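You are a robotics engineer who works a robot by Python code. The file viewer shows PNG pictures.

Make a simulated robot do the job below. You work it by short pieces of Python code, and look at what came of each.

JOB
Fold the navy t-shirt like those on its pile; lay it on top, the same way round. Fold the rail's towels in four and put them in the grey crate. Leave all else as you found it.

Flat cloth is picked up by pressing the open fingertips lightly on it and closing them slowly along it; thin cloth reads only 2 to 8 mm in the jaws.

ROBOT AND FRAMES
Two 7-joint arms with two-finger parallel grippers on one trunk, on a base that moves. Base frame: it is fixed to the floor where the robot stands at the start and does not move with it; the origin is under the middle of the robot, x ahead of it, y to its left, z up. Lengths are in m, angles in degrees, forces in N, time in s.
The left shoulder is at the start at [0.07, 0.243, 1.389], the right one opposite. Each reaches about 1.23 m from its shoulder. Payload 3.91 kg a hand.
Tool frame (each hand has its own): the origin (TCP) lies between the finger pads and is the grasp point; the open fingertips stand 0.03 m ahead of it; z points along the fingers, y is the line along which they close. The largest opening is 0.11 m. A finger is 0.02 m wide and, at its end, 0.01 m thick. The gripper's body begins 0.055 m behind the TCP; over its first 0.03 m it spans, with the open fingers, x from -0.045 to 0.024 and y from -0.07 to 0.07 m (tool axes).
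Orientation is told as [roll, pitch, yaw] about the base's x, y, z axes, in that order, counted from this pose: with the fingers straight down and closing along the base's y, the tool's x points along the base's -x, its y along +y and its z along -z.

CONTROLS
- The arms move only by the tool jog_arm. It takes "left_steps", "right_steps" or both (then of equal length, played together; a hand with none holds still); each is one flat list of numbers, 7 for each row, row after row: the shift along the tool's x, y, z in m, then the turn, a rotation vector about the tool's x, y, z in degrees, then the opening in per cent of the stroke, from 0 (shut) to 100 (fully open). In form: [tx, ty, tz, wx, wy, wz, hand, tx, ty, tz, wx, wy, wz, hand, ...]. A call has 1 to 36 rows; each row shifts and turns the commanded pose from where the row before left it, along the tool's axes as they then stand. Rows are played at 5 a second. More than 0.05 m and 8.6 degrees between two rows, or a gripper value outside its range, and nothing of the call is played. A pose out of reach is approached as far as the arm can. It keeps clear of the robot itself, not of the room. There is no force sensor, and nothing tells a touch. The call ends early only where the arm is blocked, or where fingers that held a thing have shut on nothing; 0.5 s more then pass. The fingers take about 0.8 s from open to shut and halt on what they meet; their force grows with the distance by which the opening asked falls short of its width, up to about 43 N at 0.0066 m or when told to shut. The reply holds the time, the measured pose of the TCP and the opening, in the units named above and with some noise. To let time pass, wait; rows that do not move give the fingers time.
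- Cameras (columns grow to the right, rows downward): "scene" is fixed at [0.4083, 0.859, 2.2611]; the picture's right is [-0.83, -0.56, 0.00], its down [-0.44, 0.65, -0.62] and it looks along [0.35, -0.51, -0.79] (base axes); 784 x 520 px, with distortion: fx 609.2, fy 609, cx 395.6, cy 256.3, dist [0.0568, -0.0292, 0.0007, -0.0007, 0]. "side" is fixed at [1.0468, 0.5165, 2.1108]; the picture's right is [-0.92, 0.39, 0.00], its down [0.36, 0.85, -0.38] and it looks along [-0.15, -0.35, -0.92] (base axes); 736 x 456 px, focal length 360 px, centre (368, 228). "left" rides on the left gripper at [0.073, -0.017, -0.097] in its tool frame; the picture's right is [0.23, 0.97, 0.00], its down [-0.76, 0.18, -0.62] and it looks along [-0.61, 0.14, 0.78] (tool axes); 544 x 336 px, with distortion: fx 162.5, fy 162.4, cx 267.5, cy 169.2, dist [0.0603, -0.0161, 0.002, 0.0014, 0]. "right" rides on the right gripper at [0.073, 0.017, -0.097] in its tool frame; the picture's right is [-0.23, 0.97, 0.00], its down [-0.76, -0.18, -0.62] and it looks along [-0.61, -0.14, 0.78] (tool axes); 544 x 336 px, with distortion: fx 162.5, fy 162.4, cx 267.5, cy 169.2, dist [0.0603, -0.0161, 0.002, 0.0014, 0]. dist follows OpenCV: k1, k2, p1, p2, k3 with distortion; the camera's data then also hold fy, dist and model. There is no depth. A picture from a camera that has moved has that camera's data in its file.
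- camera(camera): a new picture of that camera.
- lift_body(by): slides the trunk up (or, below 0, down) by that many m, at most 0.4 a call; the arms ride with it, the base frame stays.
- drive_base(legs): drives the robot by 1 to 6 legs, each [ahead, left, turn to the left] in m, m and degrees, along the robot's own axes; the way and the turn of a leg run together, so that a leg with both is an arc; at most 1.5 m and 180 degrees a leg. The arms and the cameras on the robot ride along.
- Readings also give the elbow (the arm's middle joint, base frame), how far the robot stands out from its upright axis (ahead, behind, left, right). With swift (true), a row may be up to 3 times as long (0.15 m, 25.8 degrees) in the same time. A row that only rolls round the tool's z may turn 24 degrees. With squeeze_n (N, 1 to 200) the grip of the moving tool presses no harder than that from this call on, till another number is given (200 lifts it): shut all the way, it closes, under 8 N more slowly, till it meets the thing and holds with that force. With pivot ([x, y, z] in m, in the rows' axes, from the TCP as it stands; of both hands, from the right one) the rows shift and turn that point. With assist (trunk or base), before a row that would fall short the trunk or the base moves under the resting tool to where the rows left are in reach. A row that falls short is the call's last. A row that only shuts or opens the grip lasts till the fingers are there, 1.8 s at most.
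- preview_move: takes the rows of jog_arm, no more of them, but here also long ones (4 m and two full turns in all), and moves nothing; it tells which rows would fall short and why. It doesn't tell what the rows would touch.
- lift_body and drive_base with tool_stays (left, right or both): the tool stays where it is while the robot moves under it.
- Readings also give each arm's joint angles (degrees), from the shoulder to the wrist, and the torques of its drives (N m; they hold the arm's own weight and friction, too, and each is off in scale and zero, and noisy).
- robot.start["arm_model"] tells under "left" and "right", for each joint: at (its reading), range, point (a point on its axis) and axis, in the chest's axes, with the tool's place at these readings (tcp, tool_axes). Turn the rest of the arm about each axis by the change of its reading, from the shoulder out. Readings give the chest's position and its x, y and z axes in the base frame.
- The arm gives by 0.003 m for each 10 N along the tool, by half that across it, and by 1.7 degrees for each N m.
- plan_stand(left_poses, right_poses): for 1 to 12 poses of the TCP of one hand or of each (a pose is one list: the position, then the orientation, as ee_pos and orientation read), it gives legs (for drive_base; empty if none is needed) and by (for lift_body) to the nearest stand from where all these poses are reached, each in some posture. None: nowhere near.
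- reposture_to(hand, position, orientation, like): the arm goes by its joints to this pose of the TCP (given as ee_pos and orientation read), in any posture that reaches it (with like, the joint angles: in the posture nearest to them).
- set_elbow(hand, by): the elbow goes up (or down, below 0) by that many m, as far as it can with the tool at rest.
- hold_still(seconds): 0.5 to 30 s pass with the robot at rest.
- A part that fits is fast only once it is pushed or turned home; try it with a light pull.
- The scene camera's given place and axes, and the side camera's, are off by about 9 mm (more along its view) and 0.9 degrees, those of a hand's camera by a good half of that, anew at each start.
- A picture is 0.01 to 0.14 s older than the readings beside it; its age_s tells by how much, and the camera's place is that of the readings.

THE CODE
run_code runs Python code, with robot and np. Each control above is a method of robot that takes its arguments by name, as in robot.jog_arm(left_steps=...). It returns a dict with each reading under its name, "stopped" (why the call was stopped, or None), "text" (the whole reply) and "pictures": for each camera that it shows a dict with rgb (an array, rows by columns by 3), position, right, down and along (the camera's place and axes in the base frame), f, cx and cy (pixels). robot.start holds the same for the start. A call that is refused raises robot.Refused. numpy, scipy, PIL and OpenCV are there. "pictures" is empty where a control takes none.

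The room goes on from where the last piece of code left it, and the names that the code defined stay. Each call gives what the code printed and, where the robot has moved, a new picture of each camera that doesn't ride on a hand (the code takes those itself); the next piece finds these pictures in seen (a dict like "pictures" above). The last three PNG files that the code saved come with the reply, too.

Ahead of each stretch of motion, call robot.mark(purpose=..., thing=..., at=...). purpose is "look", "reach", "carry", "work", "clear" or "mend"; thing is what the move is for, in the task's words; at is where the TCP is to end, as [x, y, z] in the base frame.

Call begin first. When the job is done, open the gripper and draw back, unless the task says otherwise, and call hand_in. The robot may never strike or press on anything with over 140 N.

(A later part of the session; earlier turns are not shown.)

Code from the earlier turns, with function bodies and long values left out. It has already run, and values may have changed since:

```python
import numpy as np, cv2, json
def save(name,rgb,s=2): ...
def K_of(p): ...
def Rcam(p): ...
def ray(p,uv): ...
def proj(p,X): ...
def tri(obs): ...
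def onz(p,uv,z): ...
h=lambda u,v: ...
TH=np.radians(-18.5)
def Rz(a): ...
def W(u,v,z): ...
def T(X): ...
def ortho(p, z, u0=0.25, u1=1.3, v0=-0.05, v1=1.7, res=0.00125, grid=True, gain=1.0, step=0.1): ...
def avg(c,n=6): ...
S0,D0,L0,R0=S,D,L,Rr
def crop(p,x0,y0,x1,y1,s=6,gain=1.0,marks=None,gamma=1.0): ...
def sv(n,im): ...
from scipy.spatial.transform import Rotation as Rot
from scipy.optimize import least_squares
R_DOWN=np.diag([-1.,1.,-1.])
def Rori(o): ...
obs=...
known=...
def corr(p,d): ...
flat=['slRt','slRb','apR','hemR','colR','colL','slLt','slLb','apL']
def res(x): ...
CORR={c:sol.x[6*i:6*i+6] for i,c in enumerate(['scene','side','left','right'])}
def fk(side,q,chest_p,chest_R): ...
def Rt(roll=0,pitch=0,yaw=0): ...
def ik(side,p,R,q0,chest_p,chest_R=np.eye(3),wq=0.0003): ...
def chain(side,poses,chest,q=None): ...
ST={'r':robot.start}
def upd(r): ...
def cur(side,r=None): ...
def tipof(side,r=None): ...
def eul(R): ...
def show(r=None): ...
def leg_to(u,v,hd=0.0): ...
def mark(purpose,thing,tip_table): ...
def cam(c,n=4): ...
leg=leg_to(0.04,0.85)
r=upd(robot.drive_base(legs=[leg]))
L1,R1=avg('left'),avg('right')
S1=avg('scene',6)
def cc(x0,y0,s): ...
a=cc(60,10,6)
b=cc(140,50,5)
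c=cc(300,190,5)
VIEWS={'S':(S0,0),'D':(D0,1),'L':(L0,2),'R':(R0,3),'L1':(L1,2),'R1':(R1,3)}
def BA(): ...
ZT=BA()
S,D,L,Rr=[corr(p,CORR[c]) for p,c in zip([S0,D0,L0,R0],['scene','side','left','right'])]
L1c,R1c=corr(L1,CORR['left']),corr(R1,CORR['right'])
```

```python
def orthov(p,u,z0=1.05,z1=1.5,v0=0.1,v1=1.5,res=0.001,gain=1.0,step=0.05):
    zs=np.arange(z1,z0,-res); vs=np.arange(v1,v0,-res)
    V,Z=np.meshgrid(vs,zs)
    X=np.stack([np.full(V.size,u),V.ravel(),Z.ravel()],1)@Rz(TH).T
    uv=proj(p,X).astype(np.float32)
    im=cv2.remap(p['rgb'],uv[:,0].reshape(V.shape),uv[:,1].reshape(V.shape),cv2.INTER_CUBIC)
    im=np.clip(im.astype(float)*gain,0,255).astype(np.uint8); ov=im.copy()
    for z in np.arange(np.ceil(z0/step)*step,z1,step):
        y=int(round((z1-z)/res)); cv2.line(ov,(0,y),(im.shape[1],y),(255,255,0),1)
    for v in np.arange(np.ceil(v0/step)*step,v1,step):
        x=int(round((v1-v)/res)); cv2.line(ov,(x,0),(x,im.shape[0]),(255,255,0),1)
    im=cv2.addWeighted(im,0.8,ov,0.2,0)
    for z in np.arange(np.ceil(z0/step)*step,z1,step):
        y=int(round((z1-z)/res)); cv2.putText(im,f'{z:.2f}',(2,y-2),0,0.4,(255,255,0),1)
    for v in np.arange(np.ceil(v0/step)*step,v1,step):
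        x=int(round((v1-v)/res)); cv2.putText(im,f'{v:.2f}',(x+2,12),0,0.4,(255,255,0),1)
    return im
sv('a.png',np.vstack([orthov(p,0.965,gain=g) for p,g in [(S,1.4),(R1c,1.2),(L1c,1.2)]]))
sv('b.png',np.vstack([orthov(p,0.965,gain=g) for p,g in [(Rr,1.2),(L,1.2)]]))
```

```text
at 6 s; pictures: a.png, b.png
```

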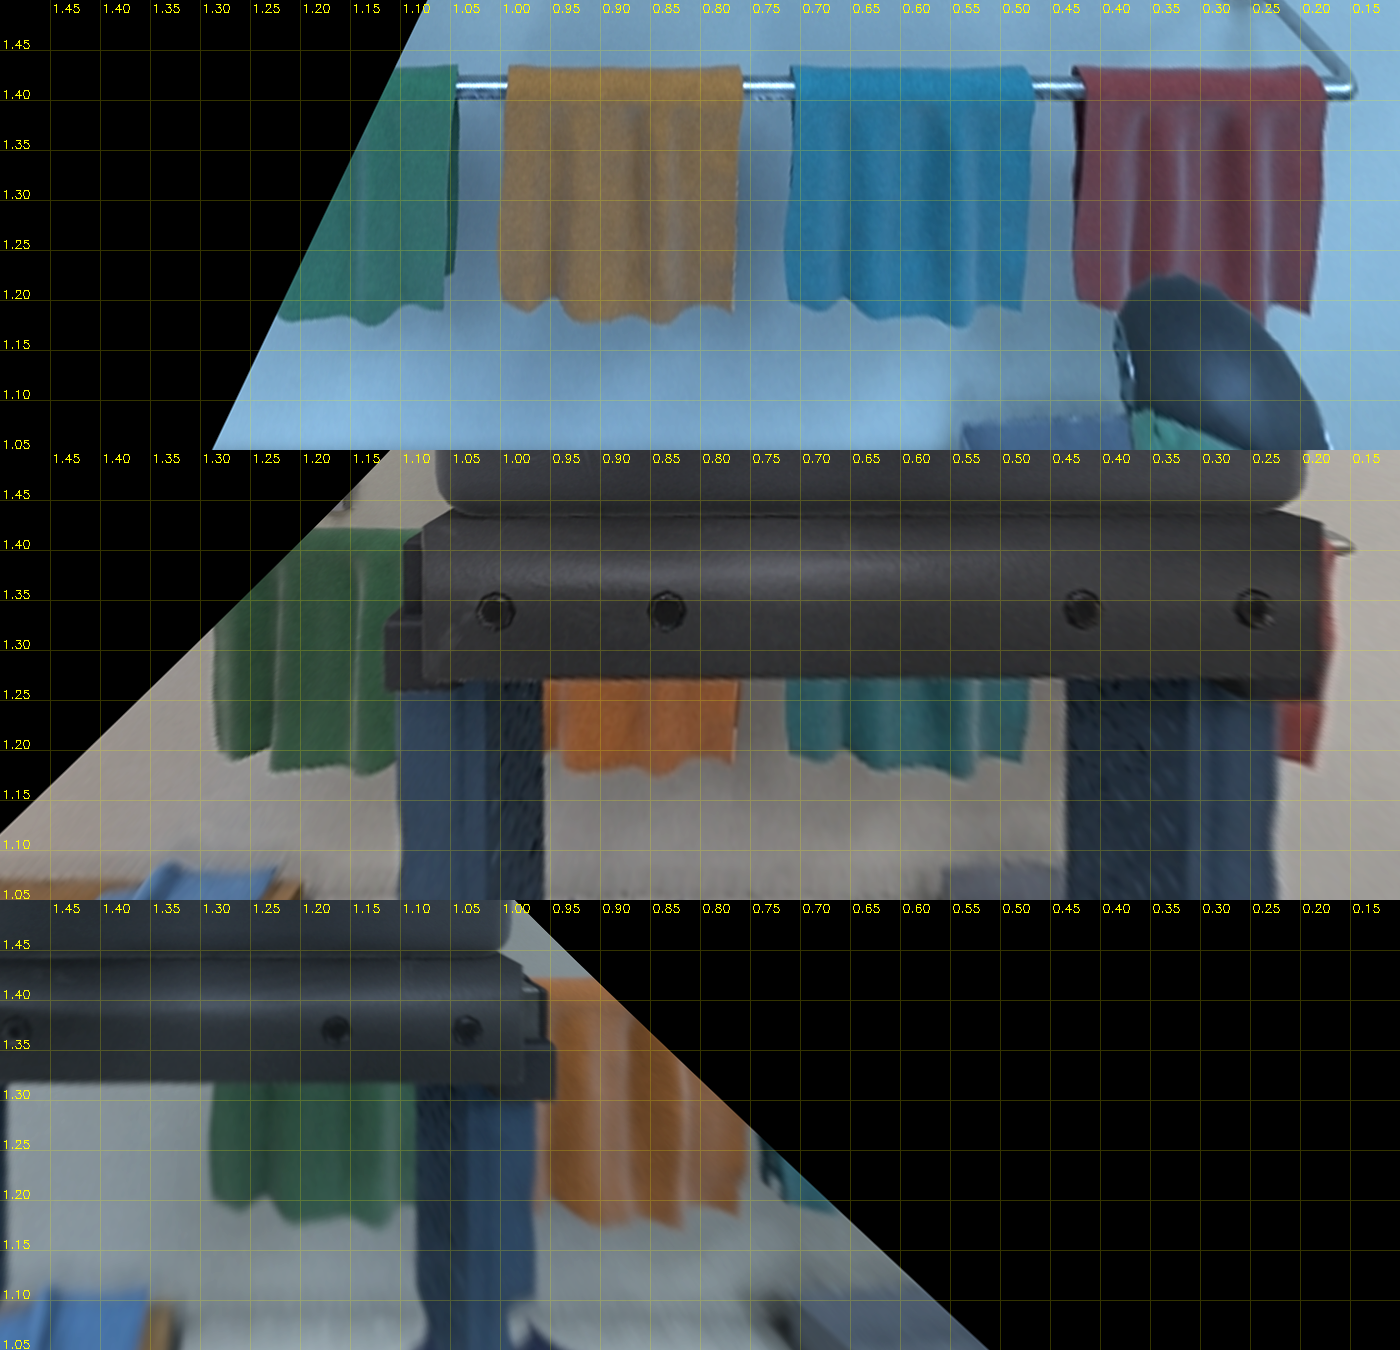

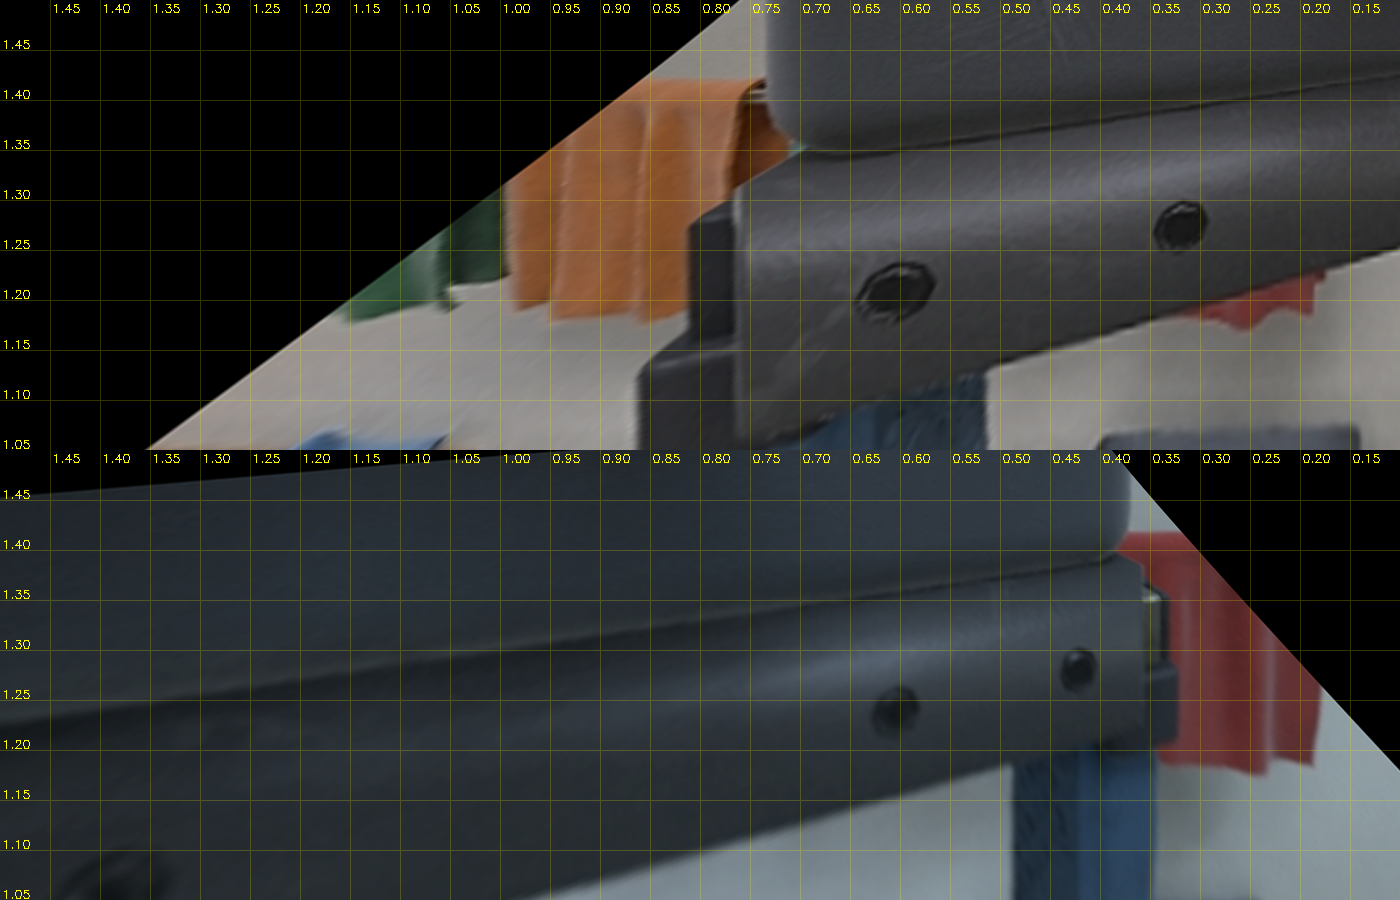

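```python
from scipy.interpolate import CubicSpline, PchipInterpolator
from scipy.spatial.transform import Slerp
def Rx_(a): return Rot.from_euler('x',a,degrees=True).as_matrix()
def Ry_(a): return Rot.from_euler('y',a,degrees=True).as_matrix()
def Rz_(a): return Rot.from_euler('z',a,degrees=True).as_matrix()
CMD={}
def sync(sides=('left','right')):
    for s in sides:
        p,R=cur(s); g=CMD[s][2] if s in CMD else ST['r'][s+'_grip_width']
        CMD[s]=(p+0.03*R[:,2],R,g)       # fingertip, axes (table frame), opening in m
sync()
def rows_of(side,poses):
    tip,R,_=CMD[side]; p=tip-0.03*R[:,2]; out=[]
    for t2,R2,g in poses:
        p2=np.array(t2)-0.03*R2[:,2]
        out.append(list(R.T@(p2-p))+list(np.degrees(Rot.from_matrix(R.T@R2).as_rotvec()))+[float(np.clip(g/0.11*100,0,100))])
        p,R=p2,R2
    return np.array(out)
def ease(n,ramp=0.25):
    t=np.linspace(0,1,2001); v=np.minimum(1,np.minimum(t,1-t)/ramp+0.12); s=np.r_[0,np.cumsum((v[1:]+v[:-1])/2)]; s/=s[-1]
    return np.interp(np.arange(1,n+1)/n,t,s)
def plan(wps,vmax=0.22,wmax=36,knots=None,n=None,ramp=0.22):
    # wps: {side:[(tip,R,grip),...]} with equally many points; one smooth path from the commanded pose
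    full={s:[CMD[s]]+[(np.array(t,float),R,g) for t,R,g in w] for s,w in wps.items()}
    m=len(next(iter(full.values())))
    if knots is None:
        d=[max(max(np.linalg.norm(f[i+1][0]-f[i][0])/vmax,np.degrees(Rot.from_matrix(f[i][1].T@f[i+1][1]).magnitude())/wmax,0.05) for f in full.values()) for i in range(m-1)]
        knots=np.r_[0,np.cumsum(d)]
    knots=np.array(knots,float)
    def sample(n):
        s=np.clip(ease(n,ramp)*knots[-1],0,knots[-1]); out={}
        for sd,f in full.items():
            P=PchipInterpolator(knots,np.array([x[0] for x in f]))(s)
            Rs=Slerp(knots,Rot.from_matrix(np.array([x[1] for x in f])))(s).as_matrix()
            G=np.interp(s,knots,[x[2] for x in f])
            out[sd]=list(zip(P,Rs,G))
        return out
    k=n or max(2,int(np.ceil(knots[-1]*5)))
    while True:
        out=sample(k); ok=True
        for sd,ps in out.items():
            r=rows_of(sd,ps)
            if np.linalg.norm(r[:,:3],axis=1).max()>min(0.0495,vmax*0.2*1.15) or np.linalg.norm(r[:,3:6],axis=1).max()>8.4: ok=False
        if ok: return out
        k+=1
def cat(*pl): return {s:sum([list(p[s]) for p in pl],[]) for s in pl[0]}
def preview(pl):
    kw={}
    for s,ps in pl.items():
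        k=int(np.ceil(len(ps)/36)); ps=ps[::-1][::k][::-1]
        kw[s+'_steps']=[float(x) for x in rows_of(s,ps).ravel()]
    r=robot.preview_move(**kw); print(r['text']); return r
def play(pl,**kw):
    n=len(next(iter(pl.values()))); k=int(np.ceil(n/36)); size=int(np.ceil(n/k))
    for i in range(0,n,size):
        a={s+'_steps':[float(x) for x in rows_of(s,ps[i:i+size]).ravel()] for s,ps in pl.items()}
        r=upd(robot.jog_arm(**a,**kw))
        for s,ps in pl.items(): CMD[s]=ps[i:i+size][-1]
        if r.get('stopped'):
            print(r['text']); sync(list(pl)); return r
    for s in pl: print(s,'tip',tipof(s),'err mm',((tipof(s)-CMD[s][0])*1000).round(1),'rot err %.1f'%np.degrees(Rot.from_matrix(cur(s)[1]@CMD[s][1].T).magnitude()),'grip',r[s+'_grip_width'],'elbow',T(r[s+'_elbow']).round(2))
    return r
VC=0.910; WF=0.14; ZT=0.819
vR=VC-WF
RF=Ry_(-32)@R_DOWN
pl=plan({'left':[((0.80,1.05,1.18),Ry_(-15)@R_DOWN,0.085),((0.91,0.86,0.97),Ry_(-30)@R_DOWN,0.06),((1.025,vR,ZT+0.035),RF,0.06)],
         'right':[((0.57,0.76,1.22),R_DOWN,0.085),((0.48,0.765,0.99),R_DOWN,0.06),((0.447,vR,ZT+0.03),R_DOWN,0.06)]})
print(len(pl['left'])); r=preview(pl)
```

```text
21
every row is in reach
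at 6 s; pictures: scene, side
```

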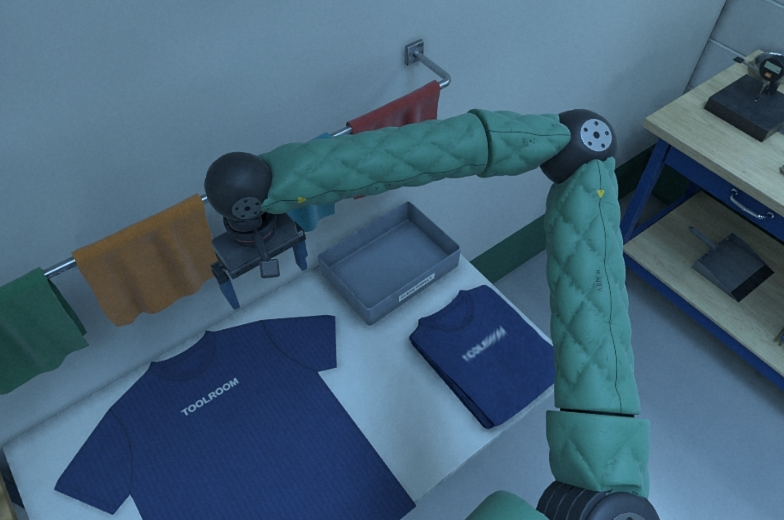

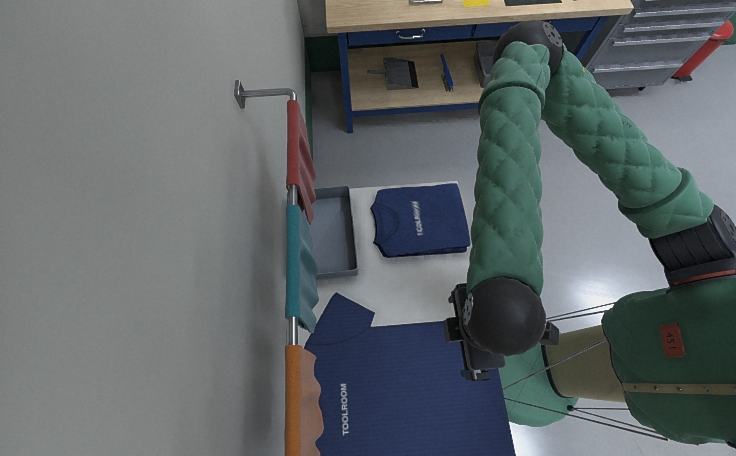

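```python
mark('reach','navy t-shirt',(0.447,vR,ZT+0.03))
r=play(pl); show()
L2,R2=avg('left'),avg('right')
def hands(a=None,b=None,name='hands.png',gamma=0.75):
    a=a or avg('left',3); b=b or avg('right',3)
    im=np.vstack([a['rgb'][:260],b['rgb'][:260]]); im=(255*(im/255.)**gamma).astype(np.uint8)
    sv(name,cv2.resize(im,None,fx=2.4,fy=2.4,interpolation=cv2.INTER_CUBIC))
hands(L2,R2)
```

```text
left tip [1.0249 0.7682 0.8554] err mm [-0.1 -1.8  1.4] rot err 0.1 grip 0.0608 elbow [0.65 1.11 1.32]
right tip [0.4459 0.7686 0.8498] err mm [-1.1 -1.4  0.8] rot err 0.3 grip 0.0608 elbow [0.57 0.33 1.28]
left tip [1.0249 0.7682 0.8554] eul [  0.1 -32.   -0.1] grip 0.0608 q [84.8, 5.7, -123.5, 66.0, 60.1, -46.1, 84.4] tq [59.89, -0.17, 14.4, -5.48, -0.09, 0.15, -0.04] elbow [0.65 1.11 1.32]
right tip [0.4459 0.7686 0.8498] eul [ 0.2  0.  -0.2] grip 0.0608 q [79.2, 33.4, -125.6, 133.6, -128.1, 68.5, -69.2] tq [32.75, -2.0, 14.62, 8.41, -0.18, 0.36, 0.43] elbow [0.57 0.33 1.28]
t 11.6 base [0.0432 0.8472] 0.0 chest [0.0556 0.8455 1.3875]
at 12 s; pictures: scene, side, hands.png
```

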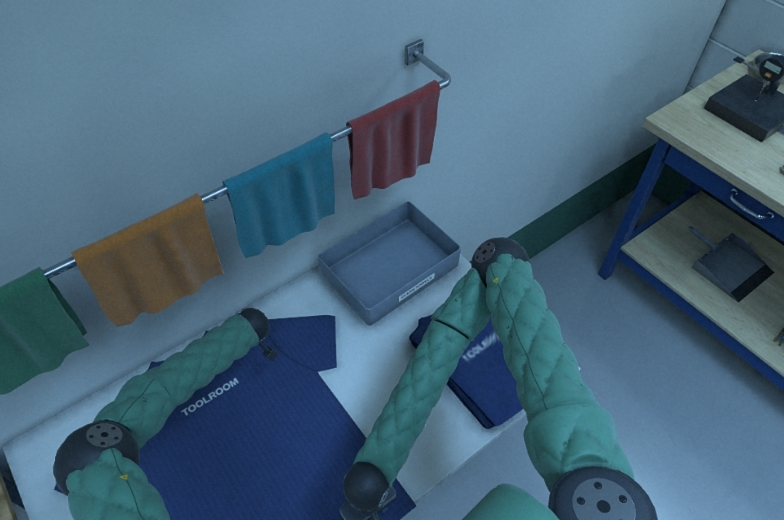

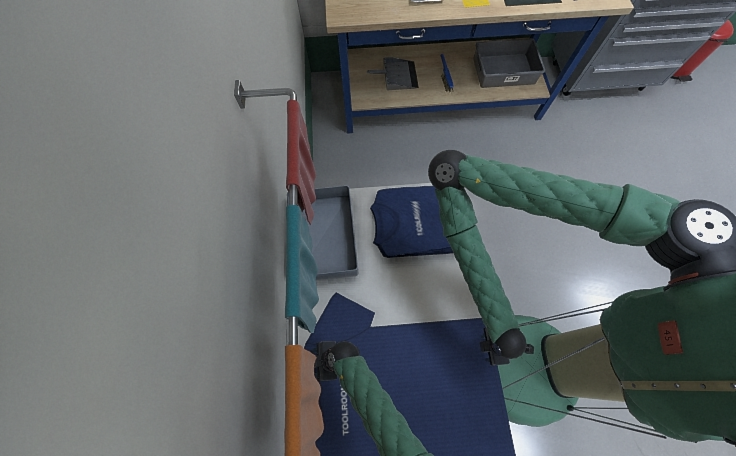

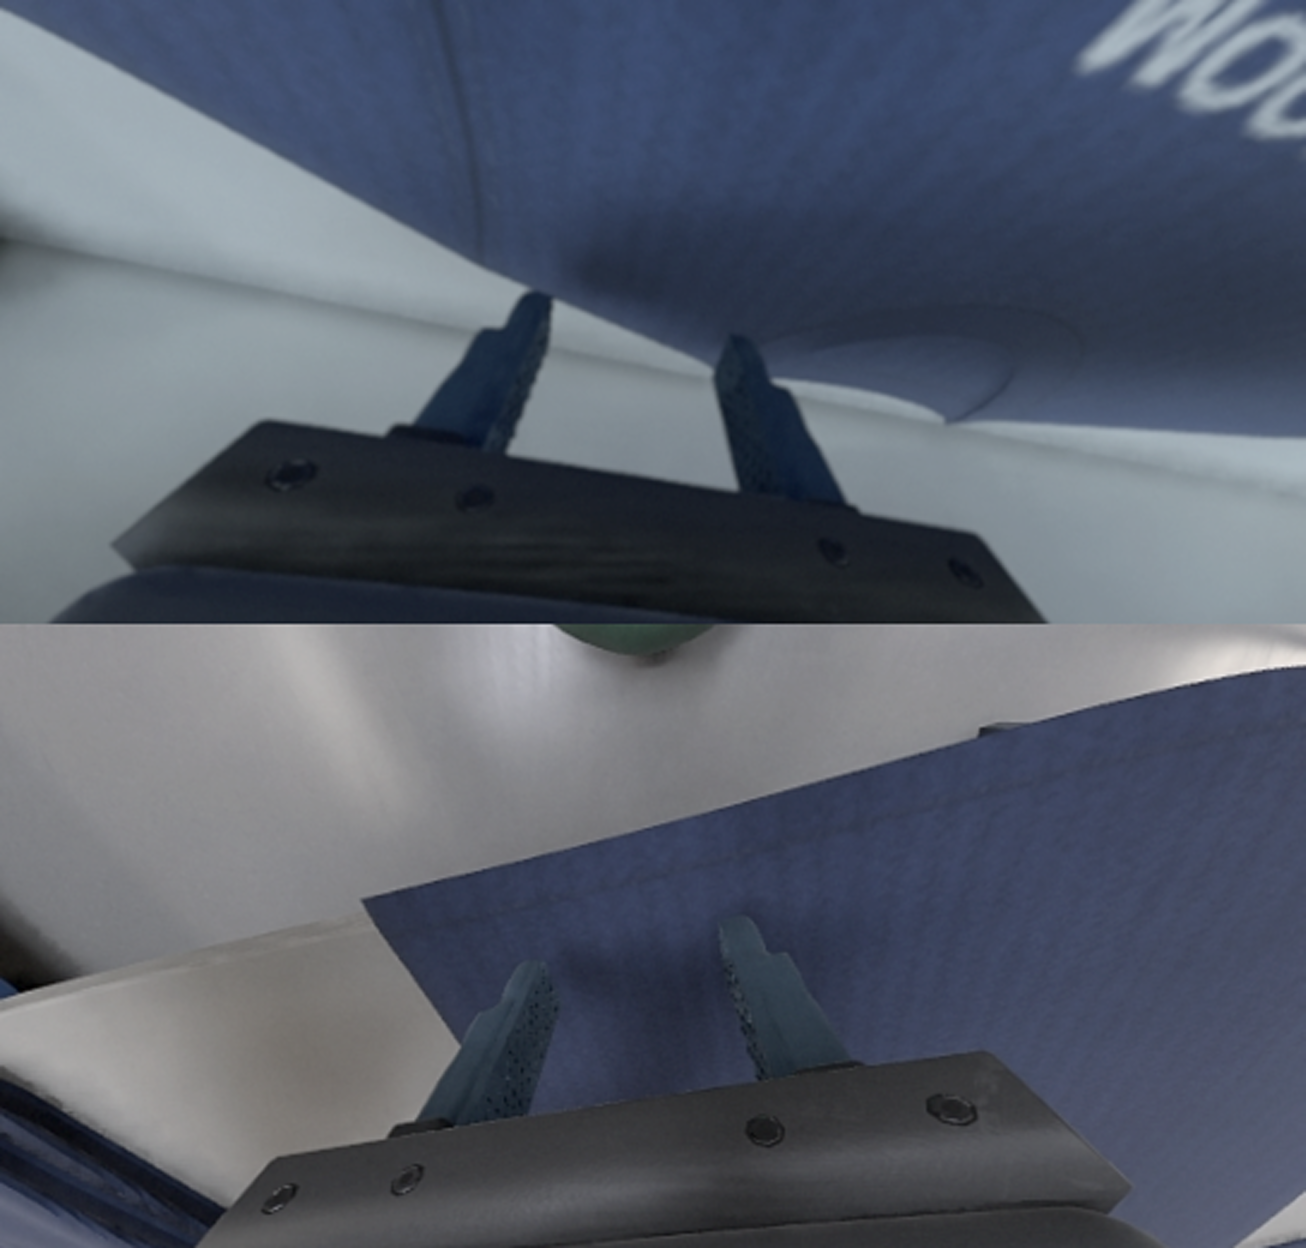

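```python
f=cc(0,0,2.4)
VIEWS['L2']=(L2,2); VIEWS['R2']=(R2,3)
obs['hemR']['R2']=f(361,899-624); obs['colL']['L2']=f(946,424)
z=BA()
L2c,R2c=corr(L2,CORR['left']),corr(R2,CORR['right'])
S=corr(S0,CORR['scene']); D=corr(D0,CORR['side'])
sv('a.png',np.hstack([ortho(L2c,z+.003,0.88,1.15,0.58,1.05,0.0007,step=0.05,gain=1.3),ortho(S,z+.003,0.88,1.15,0.58,1.05,0.0007,step=0.05,gain=1.3)]))
sv('b.png',ortho(R2c,z+.003,0.36,0.52,0.58,1.05,0.0005,step=0.05,gain=1.3))
```

```text
29.671815420040463 102
zt 0.8167357389353195 0.0018323635682383904
scene [-0.0087 -0.0002 -0.    ] [ 0.5158 -0.2581  0.1529]
side [-0.0059  0.0014 -0.0043] [ 0.0475  0.2955 -0.3395]
left [-0.0006  0.0003  0.001 ] [-0.1311  0.2888  0.0503]
right [0.0008 0.0025 0.0057] [-0.1321  0.5591  0.2929]
slRt [0.9361 0.5298 0.8199]
slRb [0.8024 0.6135 0.8201]
apR [0.8236 0.6613 0.8192]
hemR [0.4079 0.6636 0.8192]
colR [1.1099 0.8316 0.8195]
colL [1.1109 0.9864 0.8194]
slLt [0.9382 1.29   0.8204]
slLb [0.8046 1.2069 0.8202]
apL [0.8252 1.1595 0.8195]
tabFR [0.4154 0.1074 0.8169]
crFL [1.0838 0.4798 0.9019]
crNL [0.8539 0.4724 0.9004]
crNR [0.8648 0.1404 0.9026]
crFR [1.0979 0.1458 0.8985]
pcR [0.7835 0.2052 0.8368]
pcL [0.7806 0.3527 0.8356]
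railRR [0.9721 0.1789 1.4178]
railRL [0.9755 0.4149 1.4158]
railTR [0.9756 0.4683 1.4156]
railTL [0.9753 0.704  1.4196]
railOR [0.9759 0.7584 1.4174]
at 12 s; pictures: a.png, b.png
```

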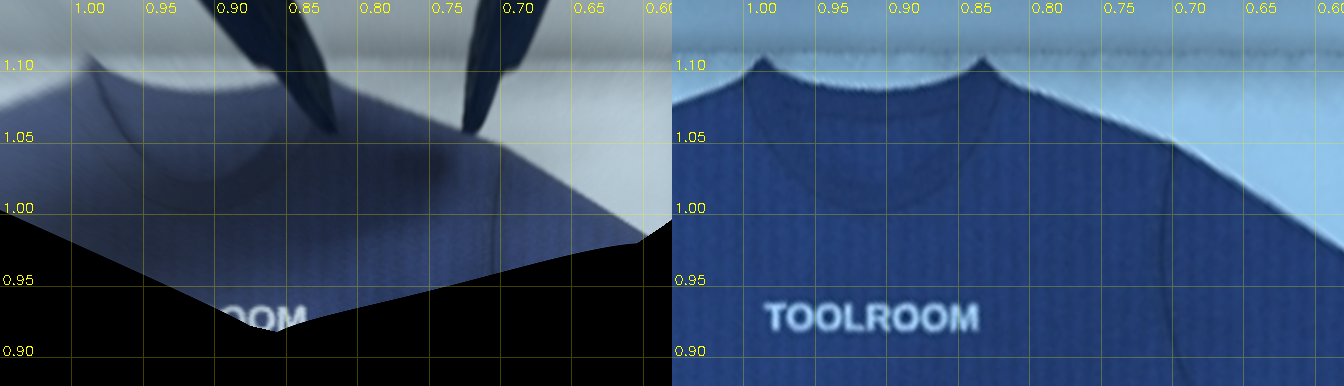

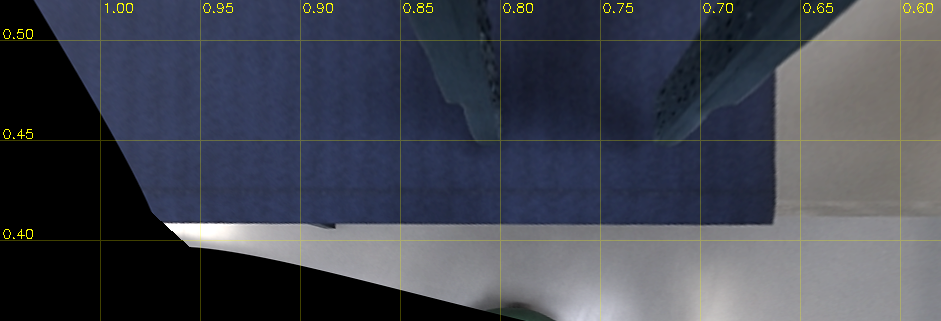

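```python
def jac(side,r):
    cp=np.array(r['chest position']); cR=np.array(r['chest axes']).T
    q=np.array(r[side+'_joint angles'],float); J=np.zeros((3,7))
    def tip(q): P,R,_=fk(side,q,cp,cR); return P+0.03*R[:,2]
    for i in range(7):
        d=np.zeros(7); d[i]=0.05; J[:,i]=(tip(q+d)-tip(q-d))/np.radians(0.1)
    return Rz(TH).T@J
def readings(n=4):
    rs=[robot.camera(camera='left') for _ in range(n)]
    o=dict(rs[-1])
    for k in o:
        if k.startswith(('left_','right_')): o[k]=np.mean([np.array(x[k],float) for x in rs],0)
    return o
print([k for k in robot.camera(camera='left')])
def fz(side,r,r0):
    J=jac(side,r); dt=np.array(r[side+'_joint torques'])-np.array(r0[side+'_joint torques'])
    w=1/np.array([1,1,.6,.6,.15,.15,.15]); j=J[2]
    return -float((j*w*w)@dt/((j*w*w)@j))
def goto(d,**kw): return play(plan({s:[w] for s,w in d.items()},**kw))
goto({'left':((1.028,vR+0.001,0.8295),RF,0.06),'right':((0.446,vR+0.001,0.8245),R_DOWN,0.06)},vmax=0.06)
r0=readings(); print(r0['left_joint torques'],r0['right_joint torques'],tipof('left',r0),tipof('right',r0))
def nudge(d):
    pl={s:[(CMD[s][0]+np.array(v),CMD[s][1],CMD[s][2])] for s,v in d.items()}
    a={s+'_steps':[float(x) for x in rows_of(s,ps).ravel()] for s,ps in pl.items()}
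    r=upd(robot.jog_arm(**a))
    for s in pl: CMD[s]=pl[s][-1]
    return r
act={'left','right'}
for i in range(4):
    nudge({s:(0,0,-0.002) for s in act}); r=readings()
    for s in list(act):
        F=fz(s,r,r0); e=tipof(s,r)[2]-CMD[s][0][2]
        print(i,s,'cmd %.4f meas %.4f F %.1f'%(CMD[s][0][2],tipof(s,r)[2],F),(r[s+'_joint torques']-r0[s+'_joint torques']).round(2))
        if F>4 or e>0.003: act.discard(s)
    if not act: break
```

```text
['stopped', 'text', 'taken', 'pictures']
left tip [1.0276 0.7697 0.8313] err mm [-0.4 -1.3  1.8] rot err 0.1 grip 0.0608 elbow [0.65 1.11 1.3 ]
right tip [0.445  0.7696 0.8254] err mm [-1.  -1.4  0.9] rot err 0.3 grip 0.0608 elbow [0.56 0.34 1.26]
Traceback (most recent call last):
  File "code15", line 22, in <module>
    r0=readings(); print(r0['left_joint torques'],r0['right_joint torques'],tipof('left',r0),tipof('right',r0))
                         ~~^^^^^^^^^^^^^^^^^^^^^^
KeyError: 'left_joint torques'
at 13 s; pictures: scene, side
```

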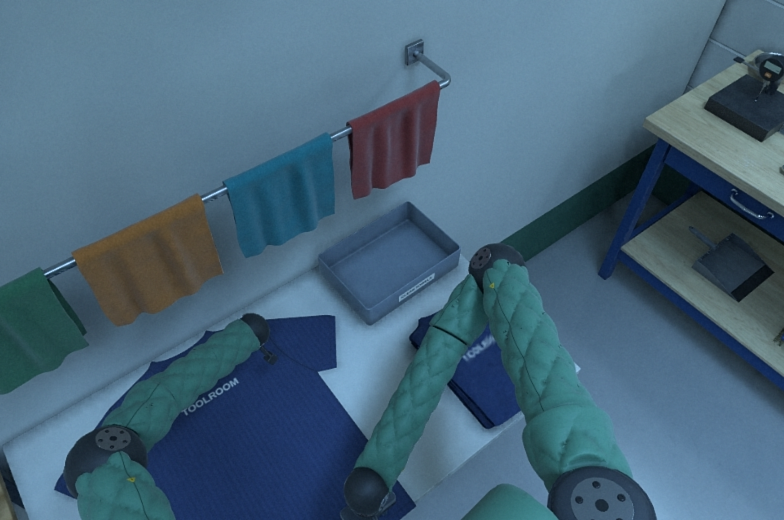

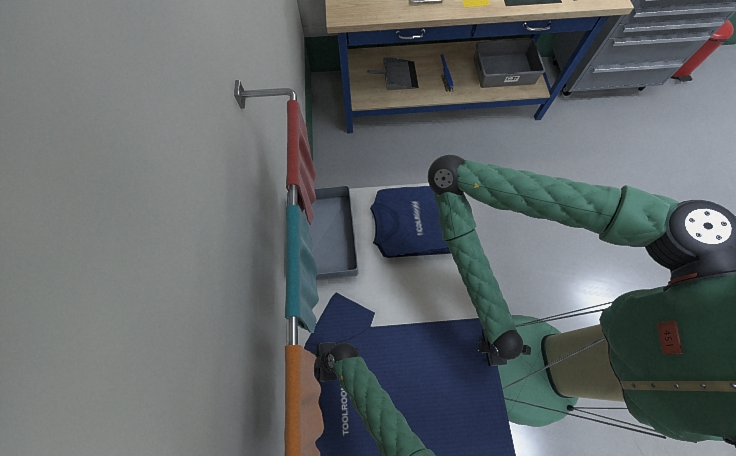

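```python
for s,e in {'left':(-.0003,-.0015,.0016),'right':(-.001,-.0014,.00085)}.items(): CMD[s]=(CMD[s][0]+np.array(e),CMD[s][1],CMD[s][2])
r0=ST['r']; print(r0['left_joint torques'],r0['right_joint torques'])
def nudge(d):
    pl={s:[(CMD[s][0]+np.array(v),CMD[s][1],CMD[s][2])] for s,v in d.items()}
    a={s+'_steps':[float(x) for x in rows_of(s,ps).ravel()] for s,ps in pl.items()}
    r=upd(robot.jog_arm(**a))
    for s in pl: CMD[s]=pl[s][-1]
    return r
act={'left','right'}
for i,st in enumerate([0.004,0.002,0.002,0.002]):
    r=nudge({s:(0,0,-st) for s in act})
    for s in list(act):
        F=fz(s,r,r0); e=tipof(s,r)[2]-CMD[s][0][2]
        print(i,s,'cmd %.4f meas %.4f F %.1f'%(CMD[s][0][2],tipof(s,r)[2],F),(np.array(r[s+'_joint torques'])-r0[s+'_joint torques']).round(2),r['time_s'])
        if F>4 or e>0.0018: act.discard(s)
    if not act: break
hands()
```

```text
[59.41, -0.93, 13.7, -4.81, -0.22, 0.16, 0.01] [34.37, -2.82, 13.73, 9.09, -0.33, -0.23, 0.78]
0 right cmd 0.8214 meas 0.8227 F 6.4 [-1.82 -0.46 -2.29 -1.62  0.18  0.   -0.12] 13.5
0 left cmd 0.8271 meas 0.8277 F 1.9 [-2.2  -0.16 -0.48 -0.29  0.18  0.03 -0.11] 13.5
1 left cmd 0.8251 meas 0.8273 F 4.8 [-4.15 -0.83 -1.93  1.23  0.42  0.12 -0.01] 14.9
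at 15 s; pictures: scene, side, hands.png
```

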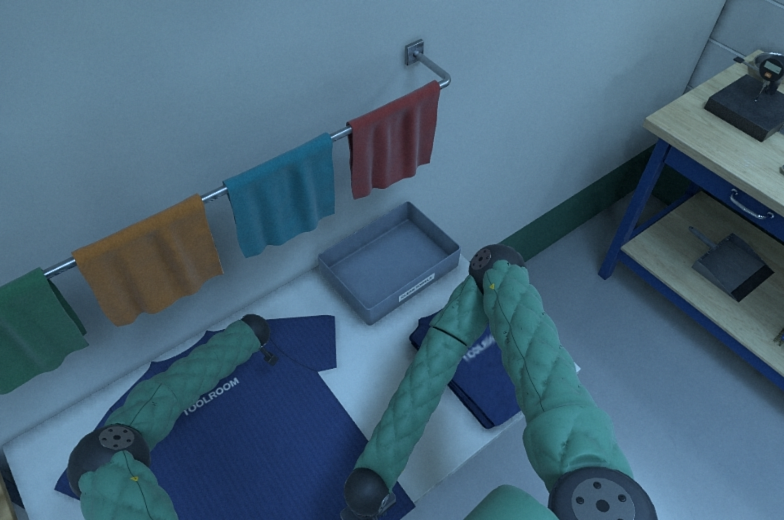

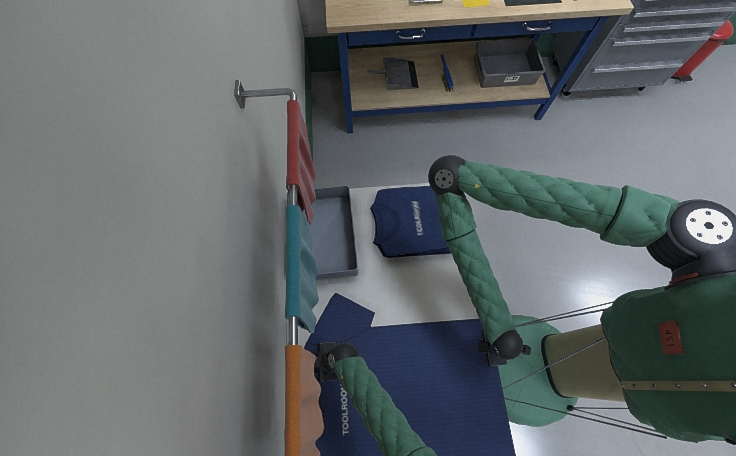

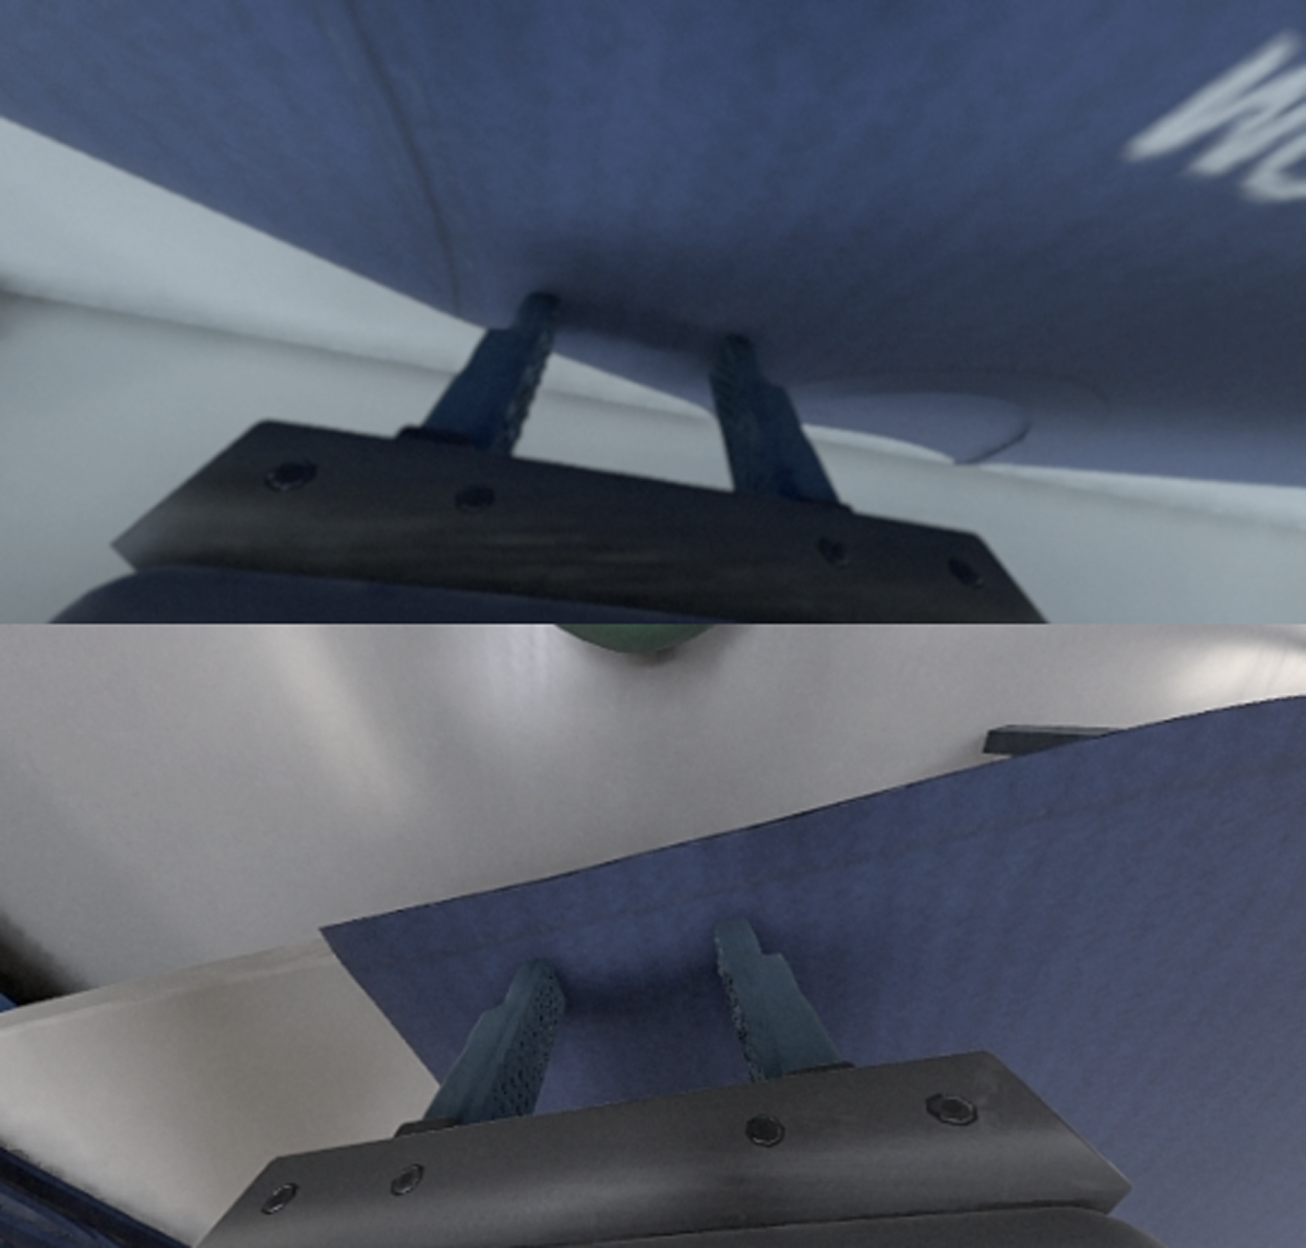

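```python
ZC=0.8225
def pinch_plan(d,n=8,gend=0.0):
    # d: {side: shift vector of the hand while closing}
    pl={}
    for s,sh in d.items():
        t,R,g=CMD[s]; sh=np.array(sh,float); ps=[]
        for k in range(1,n+1):
            gk=g+(0.010-g)*k/n; ps.append((t+sh*(g-gk)/g,R,gk))
        ps+= [(t+sh*0.95,R,gend)]*3
        pl[s]=ps
    return pl
mark('work','navy t-shirt',(0.445,vR+0.027,ZC+0.03))
r=play(pinch_plan({'left':(0,0.027,0),'right':(0,0.027,0)})); show()
hands()
```

```text
left tip [1.0279 0.7945 0.8274] err mm [ 0.2 -0.6  2.3] rot err 0.1 grip 0.0039 elbow [0.65 1.13 1.3 ]
right tip [0.4449 0.7948 0.8228] err mm [-0.1 -0.5  1.5] rot err 0.1 grip 0.0039 elbow [0.57 0.36 1.25]
left tip [1.0279 0.7945 0.8274] eul [ -0.1 -32.   -0. ] grip 0.0039 q [82.7, 7.0, -123.8, 64.7, 58.5, -44.1, 83.9] tq [55.26, 0.31, 12.09, -5.7, 0.18, -0.07, -0.07] elbow [0.65 1.13 1.3 ]
right tip [0.4449 0.7948 0.8228] eul [ 0.1  0.  -0. ] grip 0.0039 q [76.2, 29.9, -125.1, 130.1, -129.2, 68.6, -68.2] tq [33.25, -3.65, 12.58, 8.25, -0.18, -0.49, 0.41] elbow [0.57 0.36 1.25]
t 17.2 base [0.0432 0.8472] 0.0 chest [0.0549 0.8463 1.3884]
at 17 s; pictures: scene, side, hands.png
```

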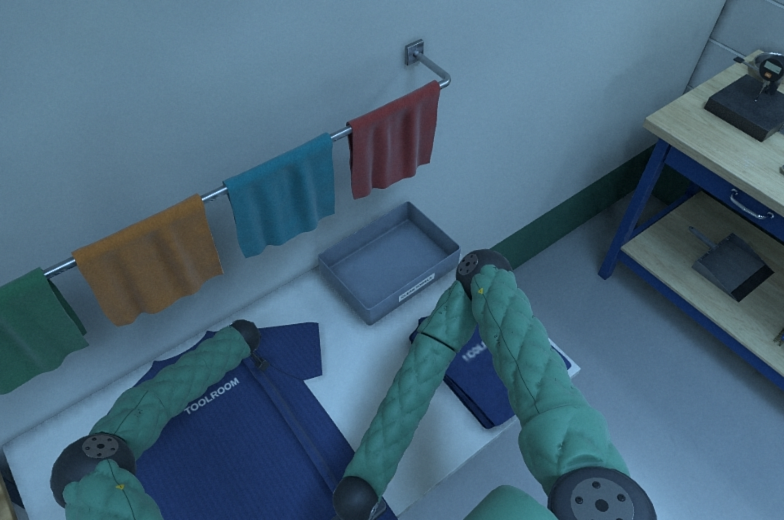

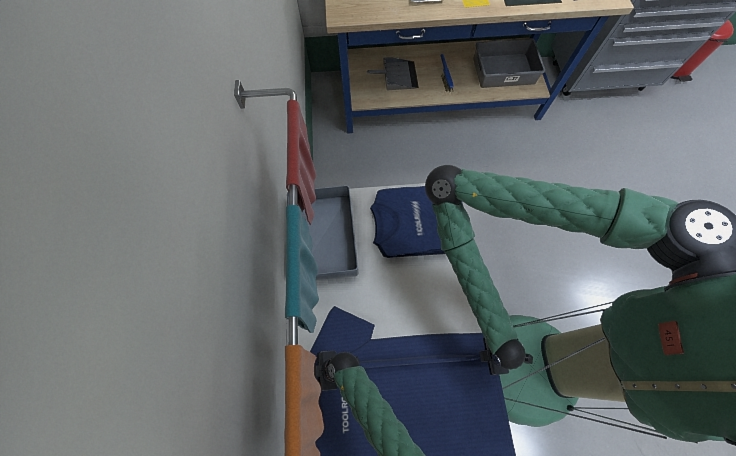

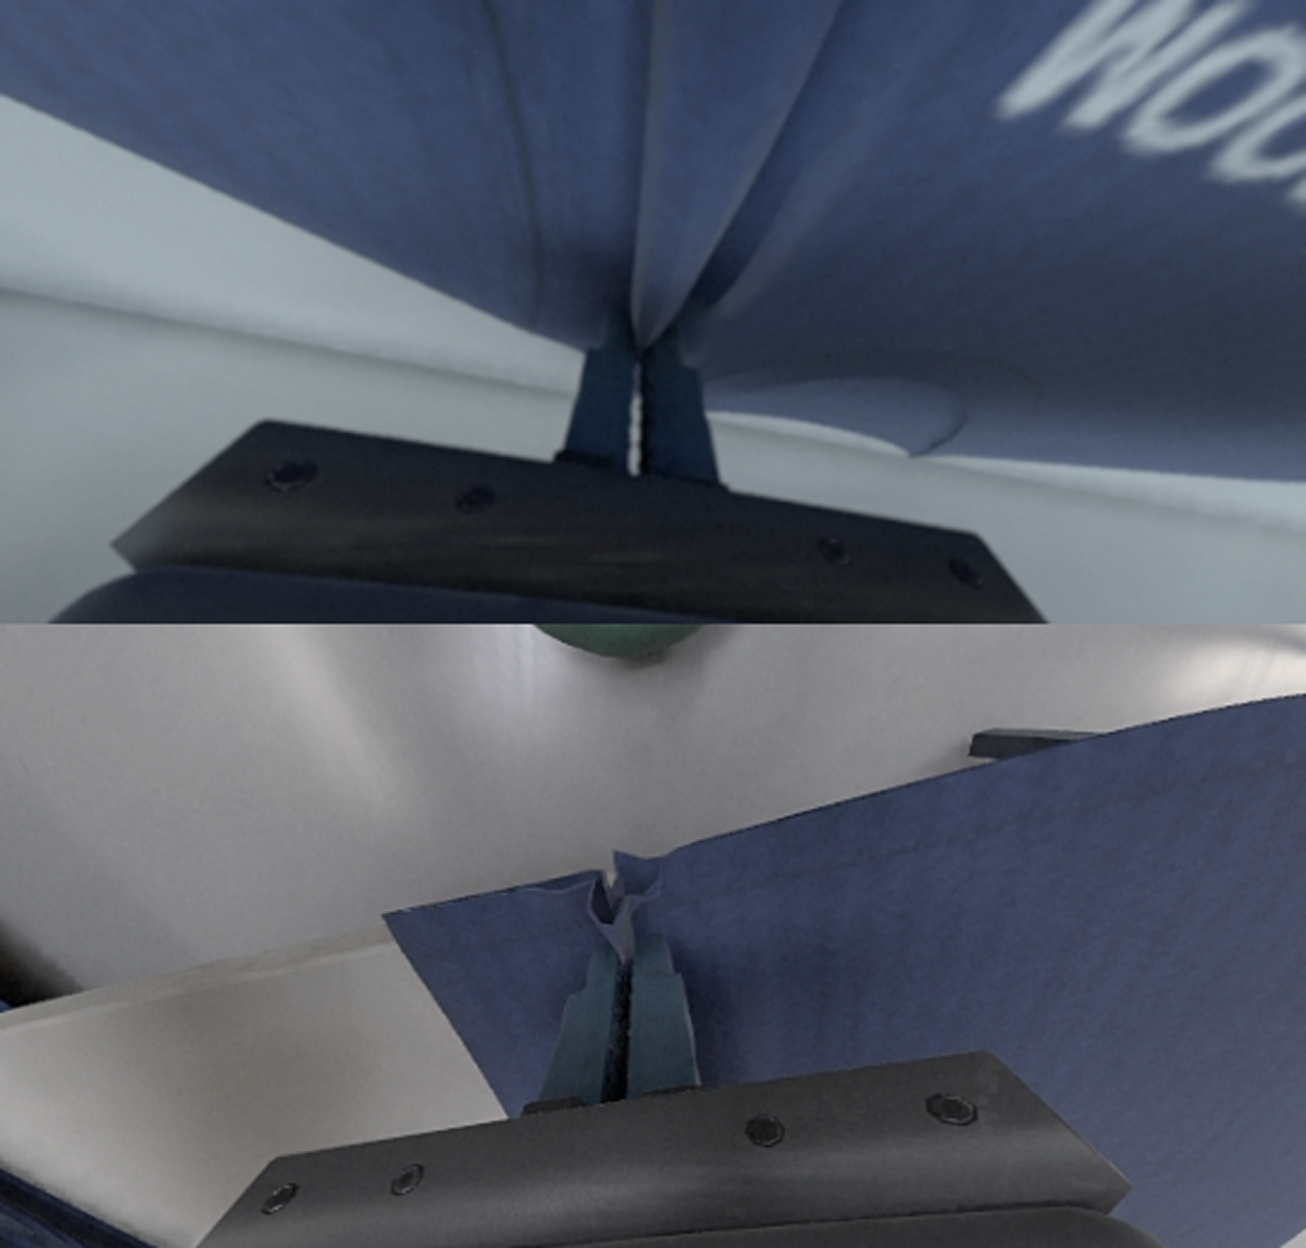

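```python
G={s:CMD[s] for s in CMD}
def cone(al,be,apex,roll=0,ten=0.0015,dv=0,g=0.0,G=None,far='left'):
    Rl=Rz_(be)@Ry_(-al); out={}
    for s,(t,R,_) in G.items():
        t=t+np.array([ten if s==far else -ten,0,0])
        out[s]=(apex+Rl@(t-apex)+np.array([0,dv,0]),Rl@Rx_(roll)@R,g)
    return out
def seq(lst): return {s:[x[s] for x in lst] for s in lst[0]}
AP=np.array([-0.315,0.795,ZC])
w=seq([cone(a,b,AP,G=G) for a,b in [(1.2,0.3),(5,3.8),(10.1,8.9)]])
print({s:w[s][-1][0] for s in w})
pl=plan(w,vmax=0.13); print(len(pl['left'])); r=preview(pl)
if 'every row' in r['text']:
    mark('work','navy t-shirt',w['left'][-1][0])
    play(pl); hands()
    S2,D2=cam('scene'),cam('side')
    sv('a.png',crop(S2,0,200,440,520,3,1.3,gamma=0.75)); sv('b.png',crop(D2,260,260,560,456,4,1.2,gamma=0.75))
```

```text
{'left': array([0.992 , 0.9998, 1.0608]), 'right': array([0.4229, 0.9108, 0.9544])}
14
every row is in reach
left tip [0.9913 1.0003 1.0615] err mm [-0.6  0.4  0.7] rot err 0.4 grip 0.0039 elbow [0.59 1.34 1.48]
right tip [0.4224 0.9102 0.9545] err mm [-0.5 -0.6  0.2] rot err 0.2 grip 0.0035 elbow [0.64 0.5  1.31]
at 22 s; pictures: scene, side, hands.png, a.png, b.png
```

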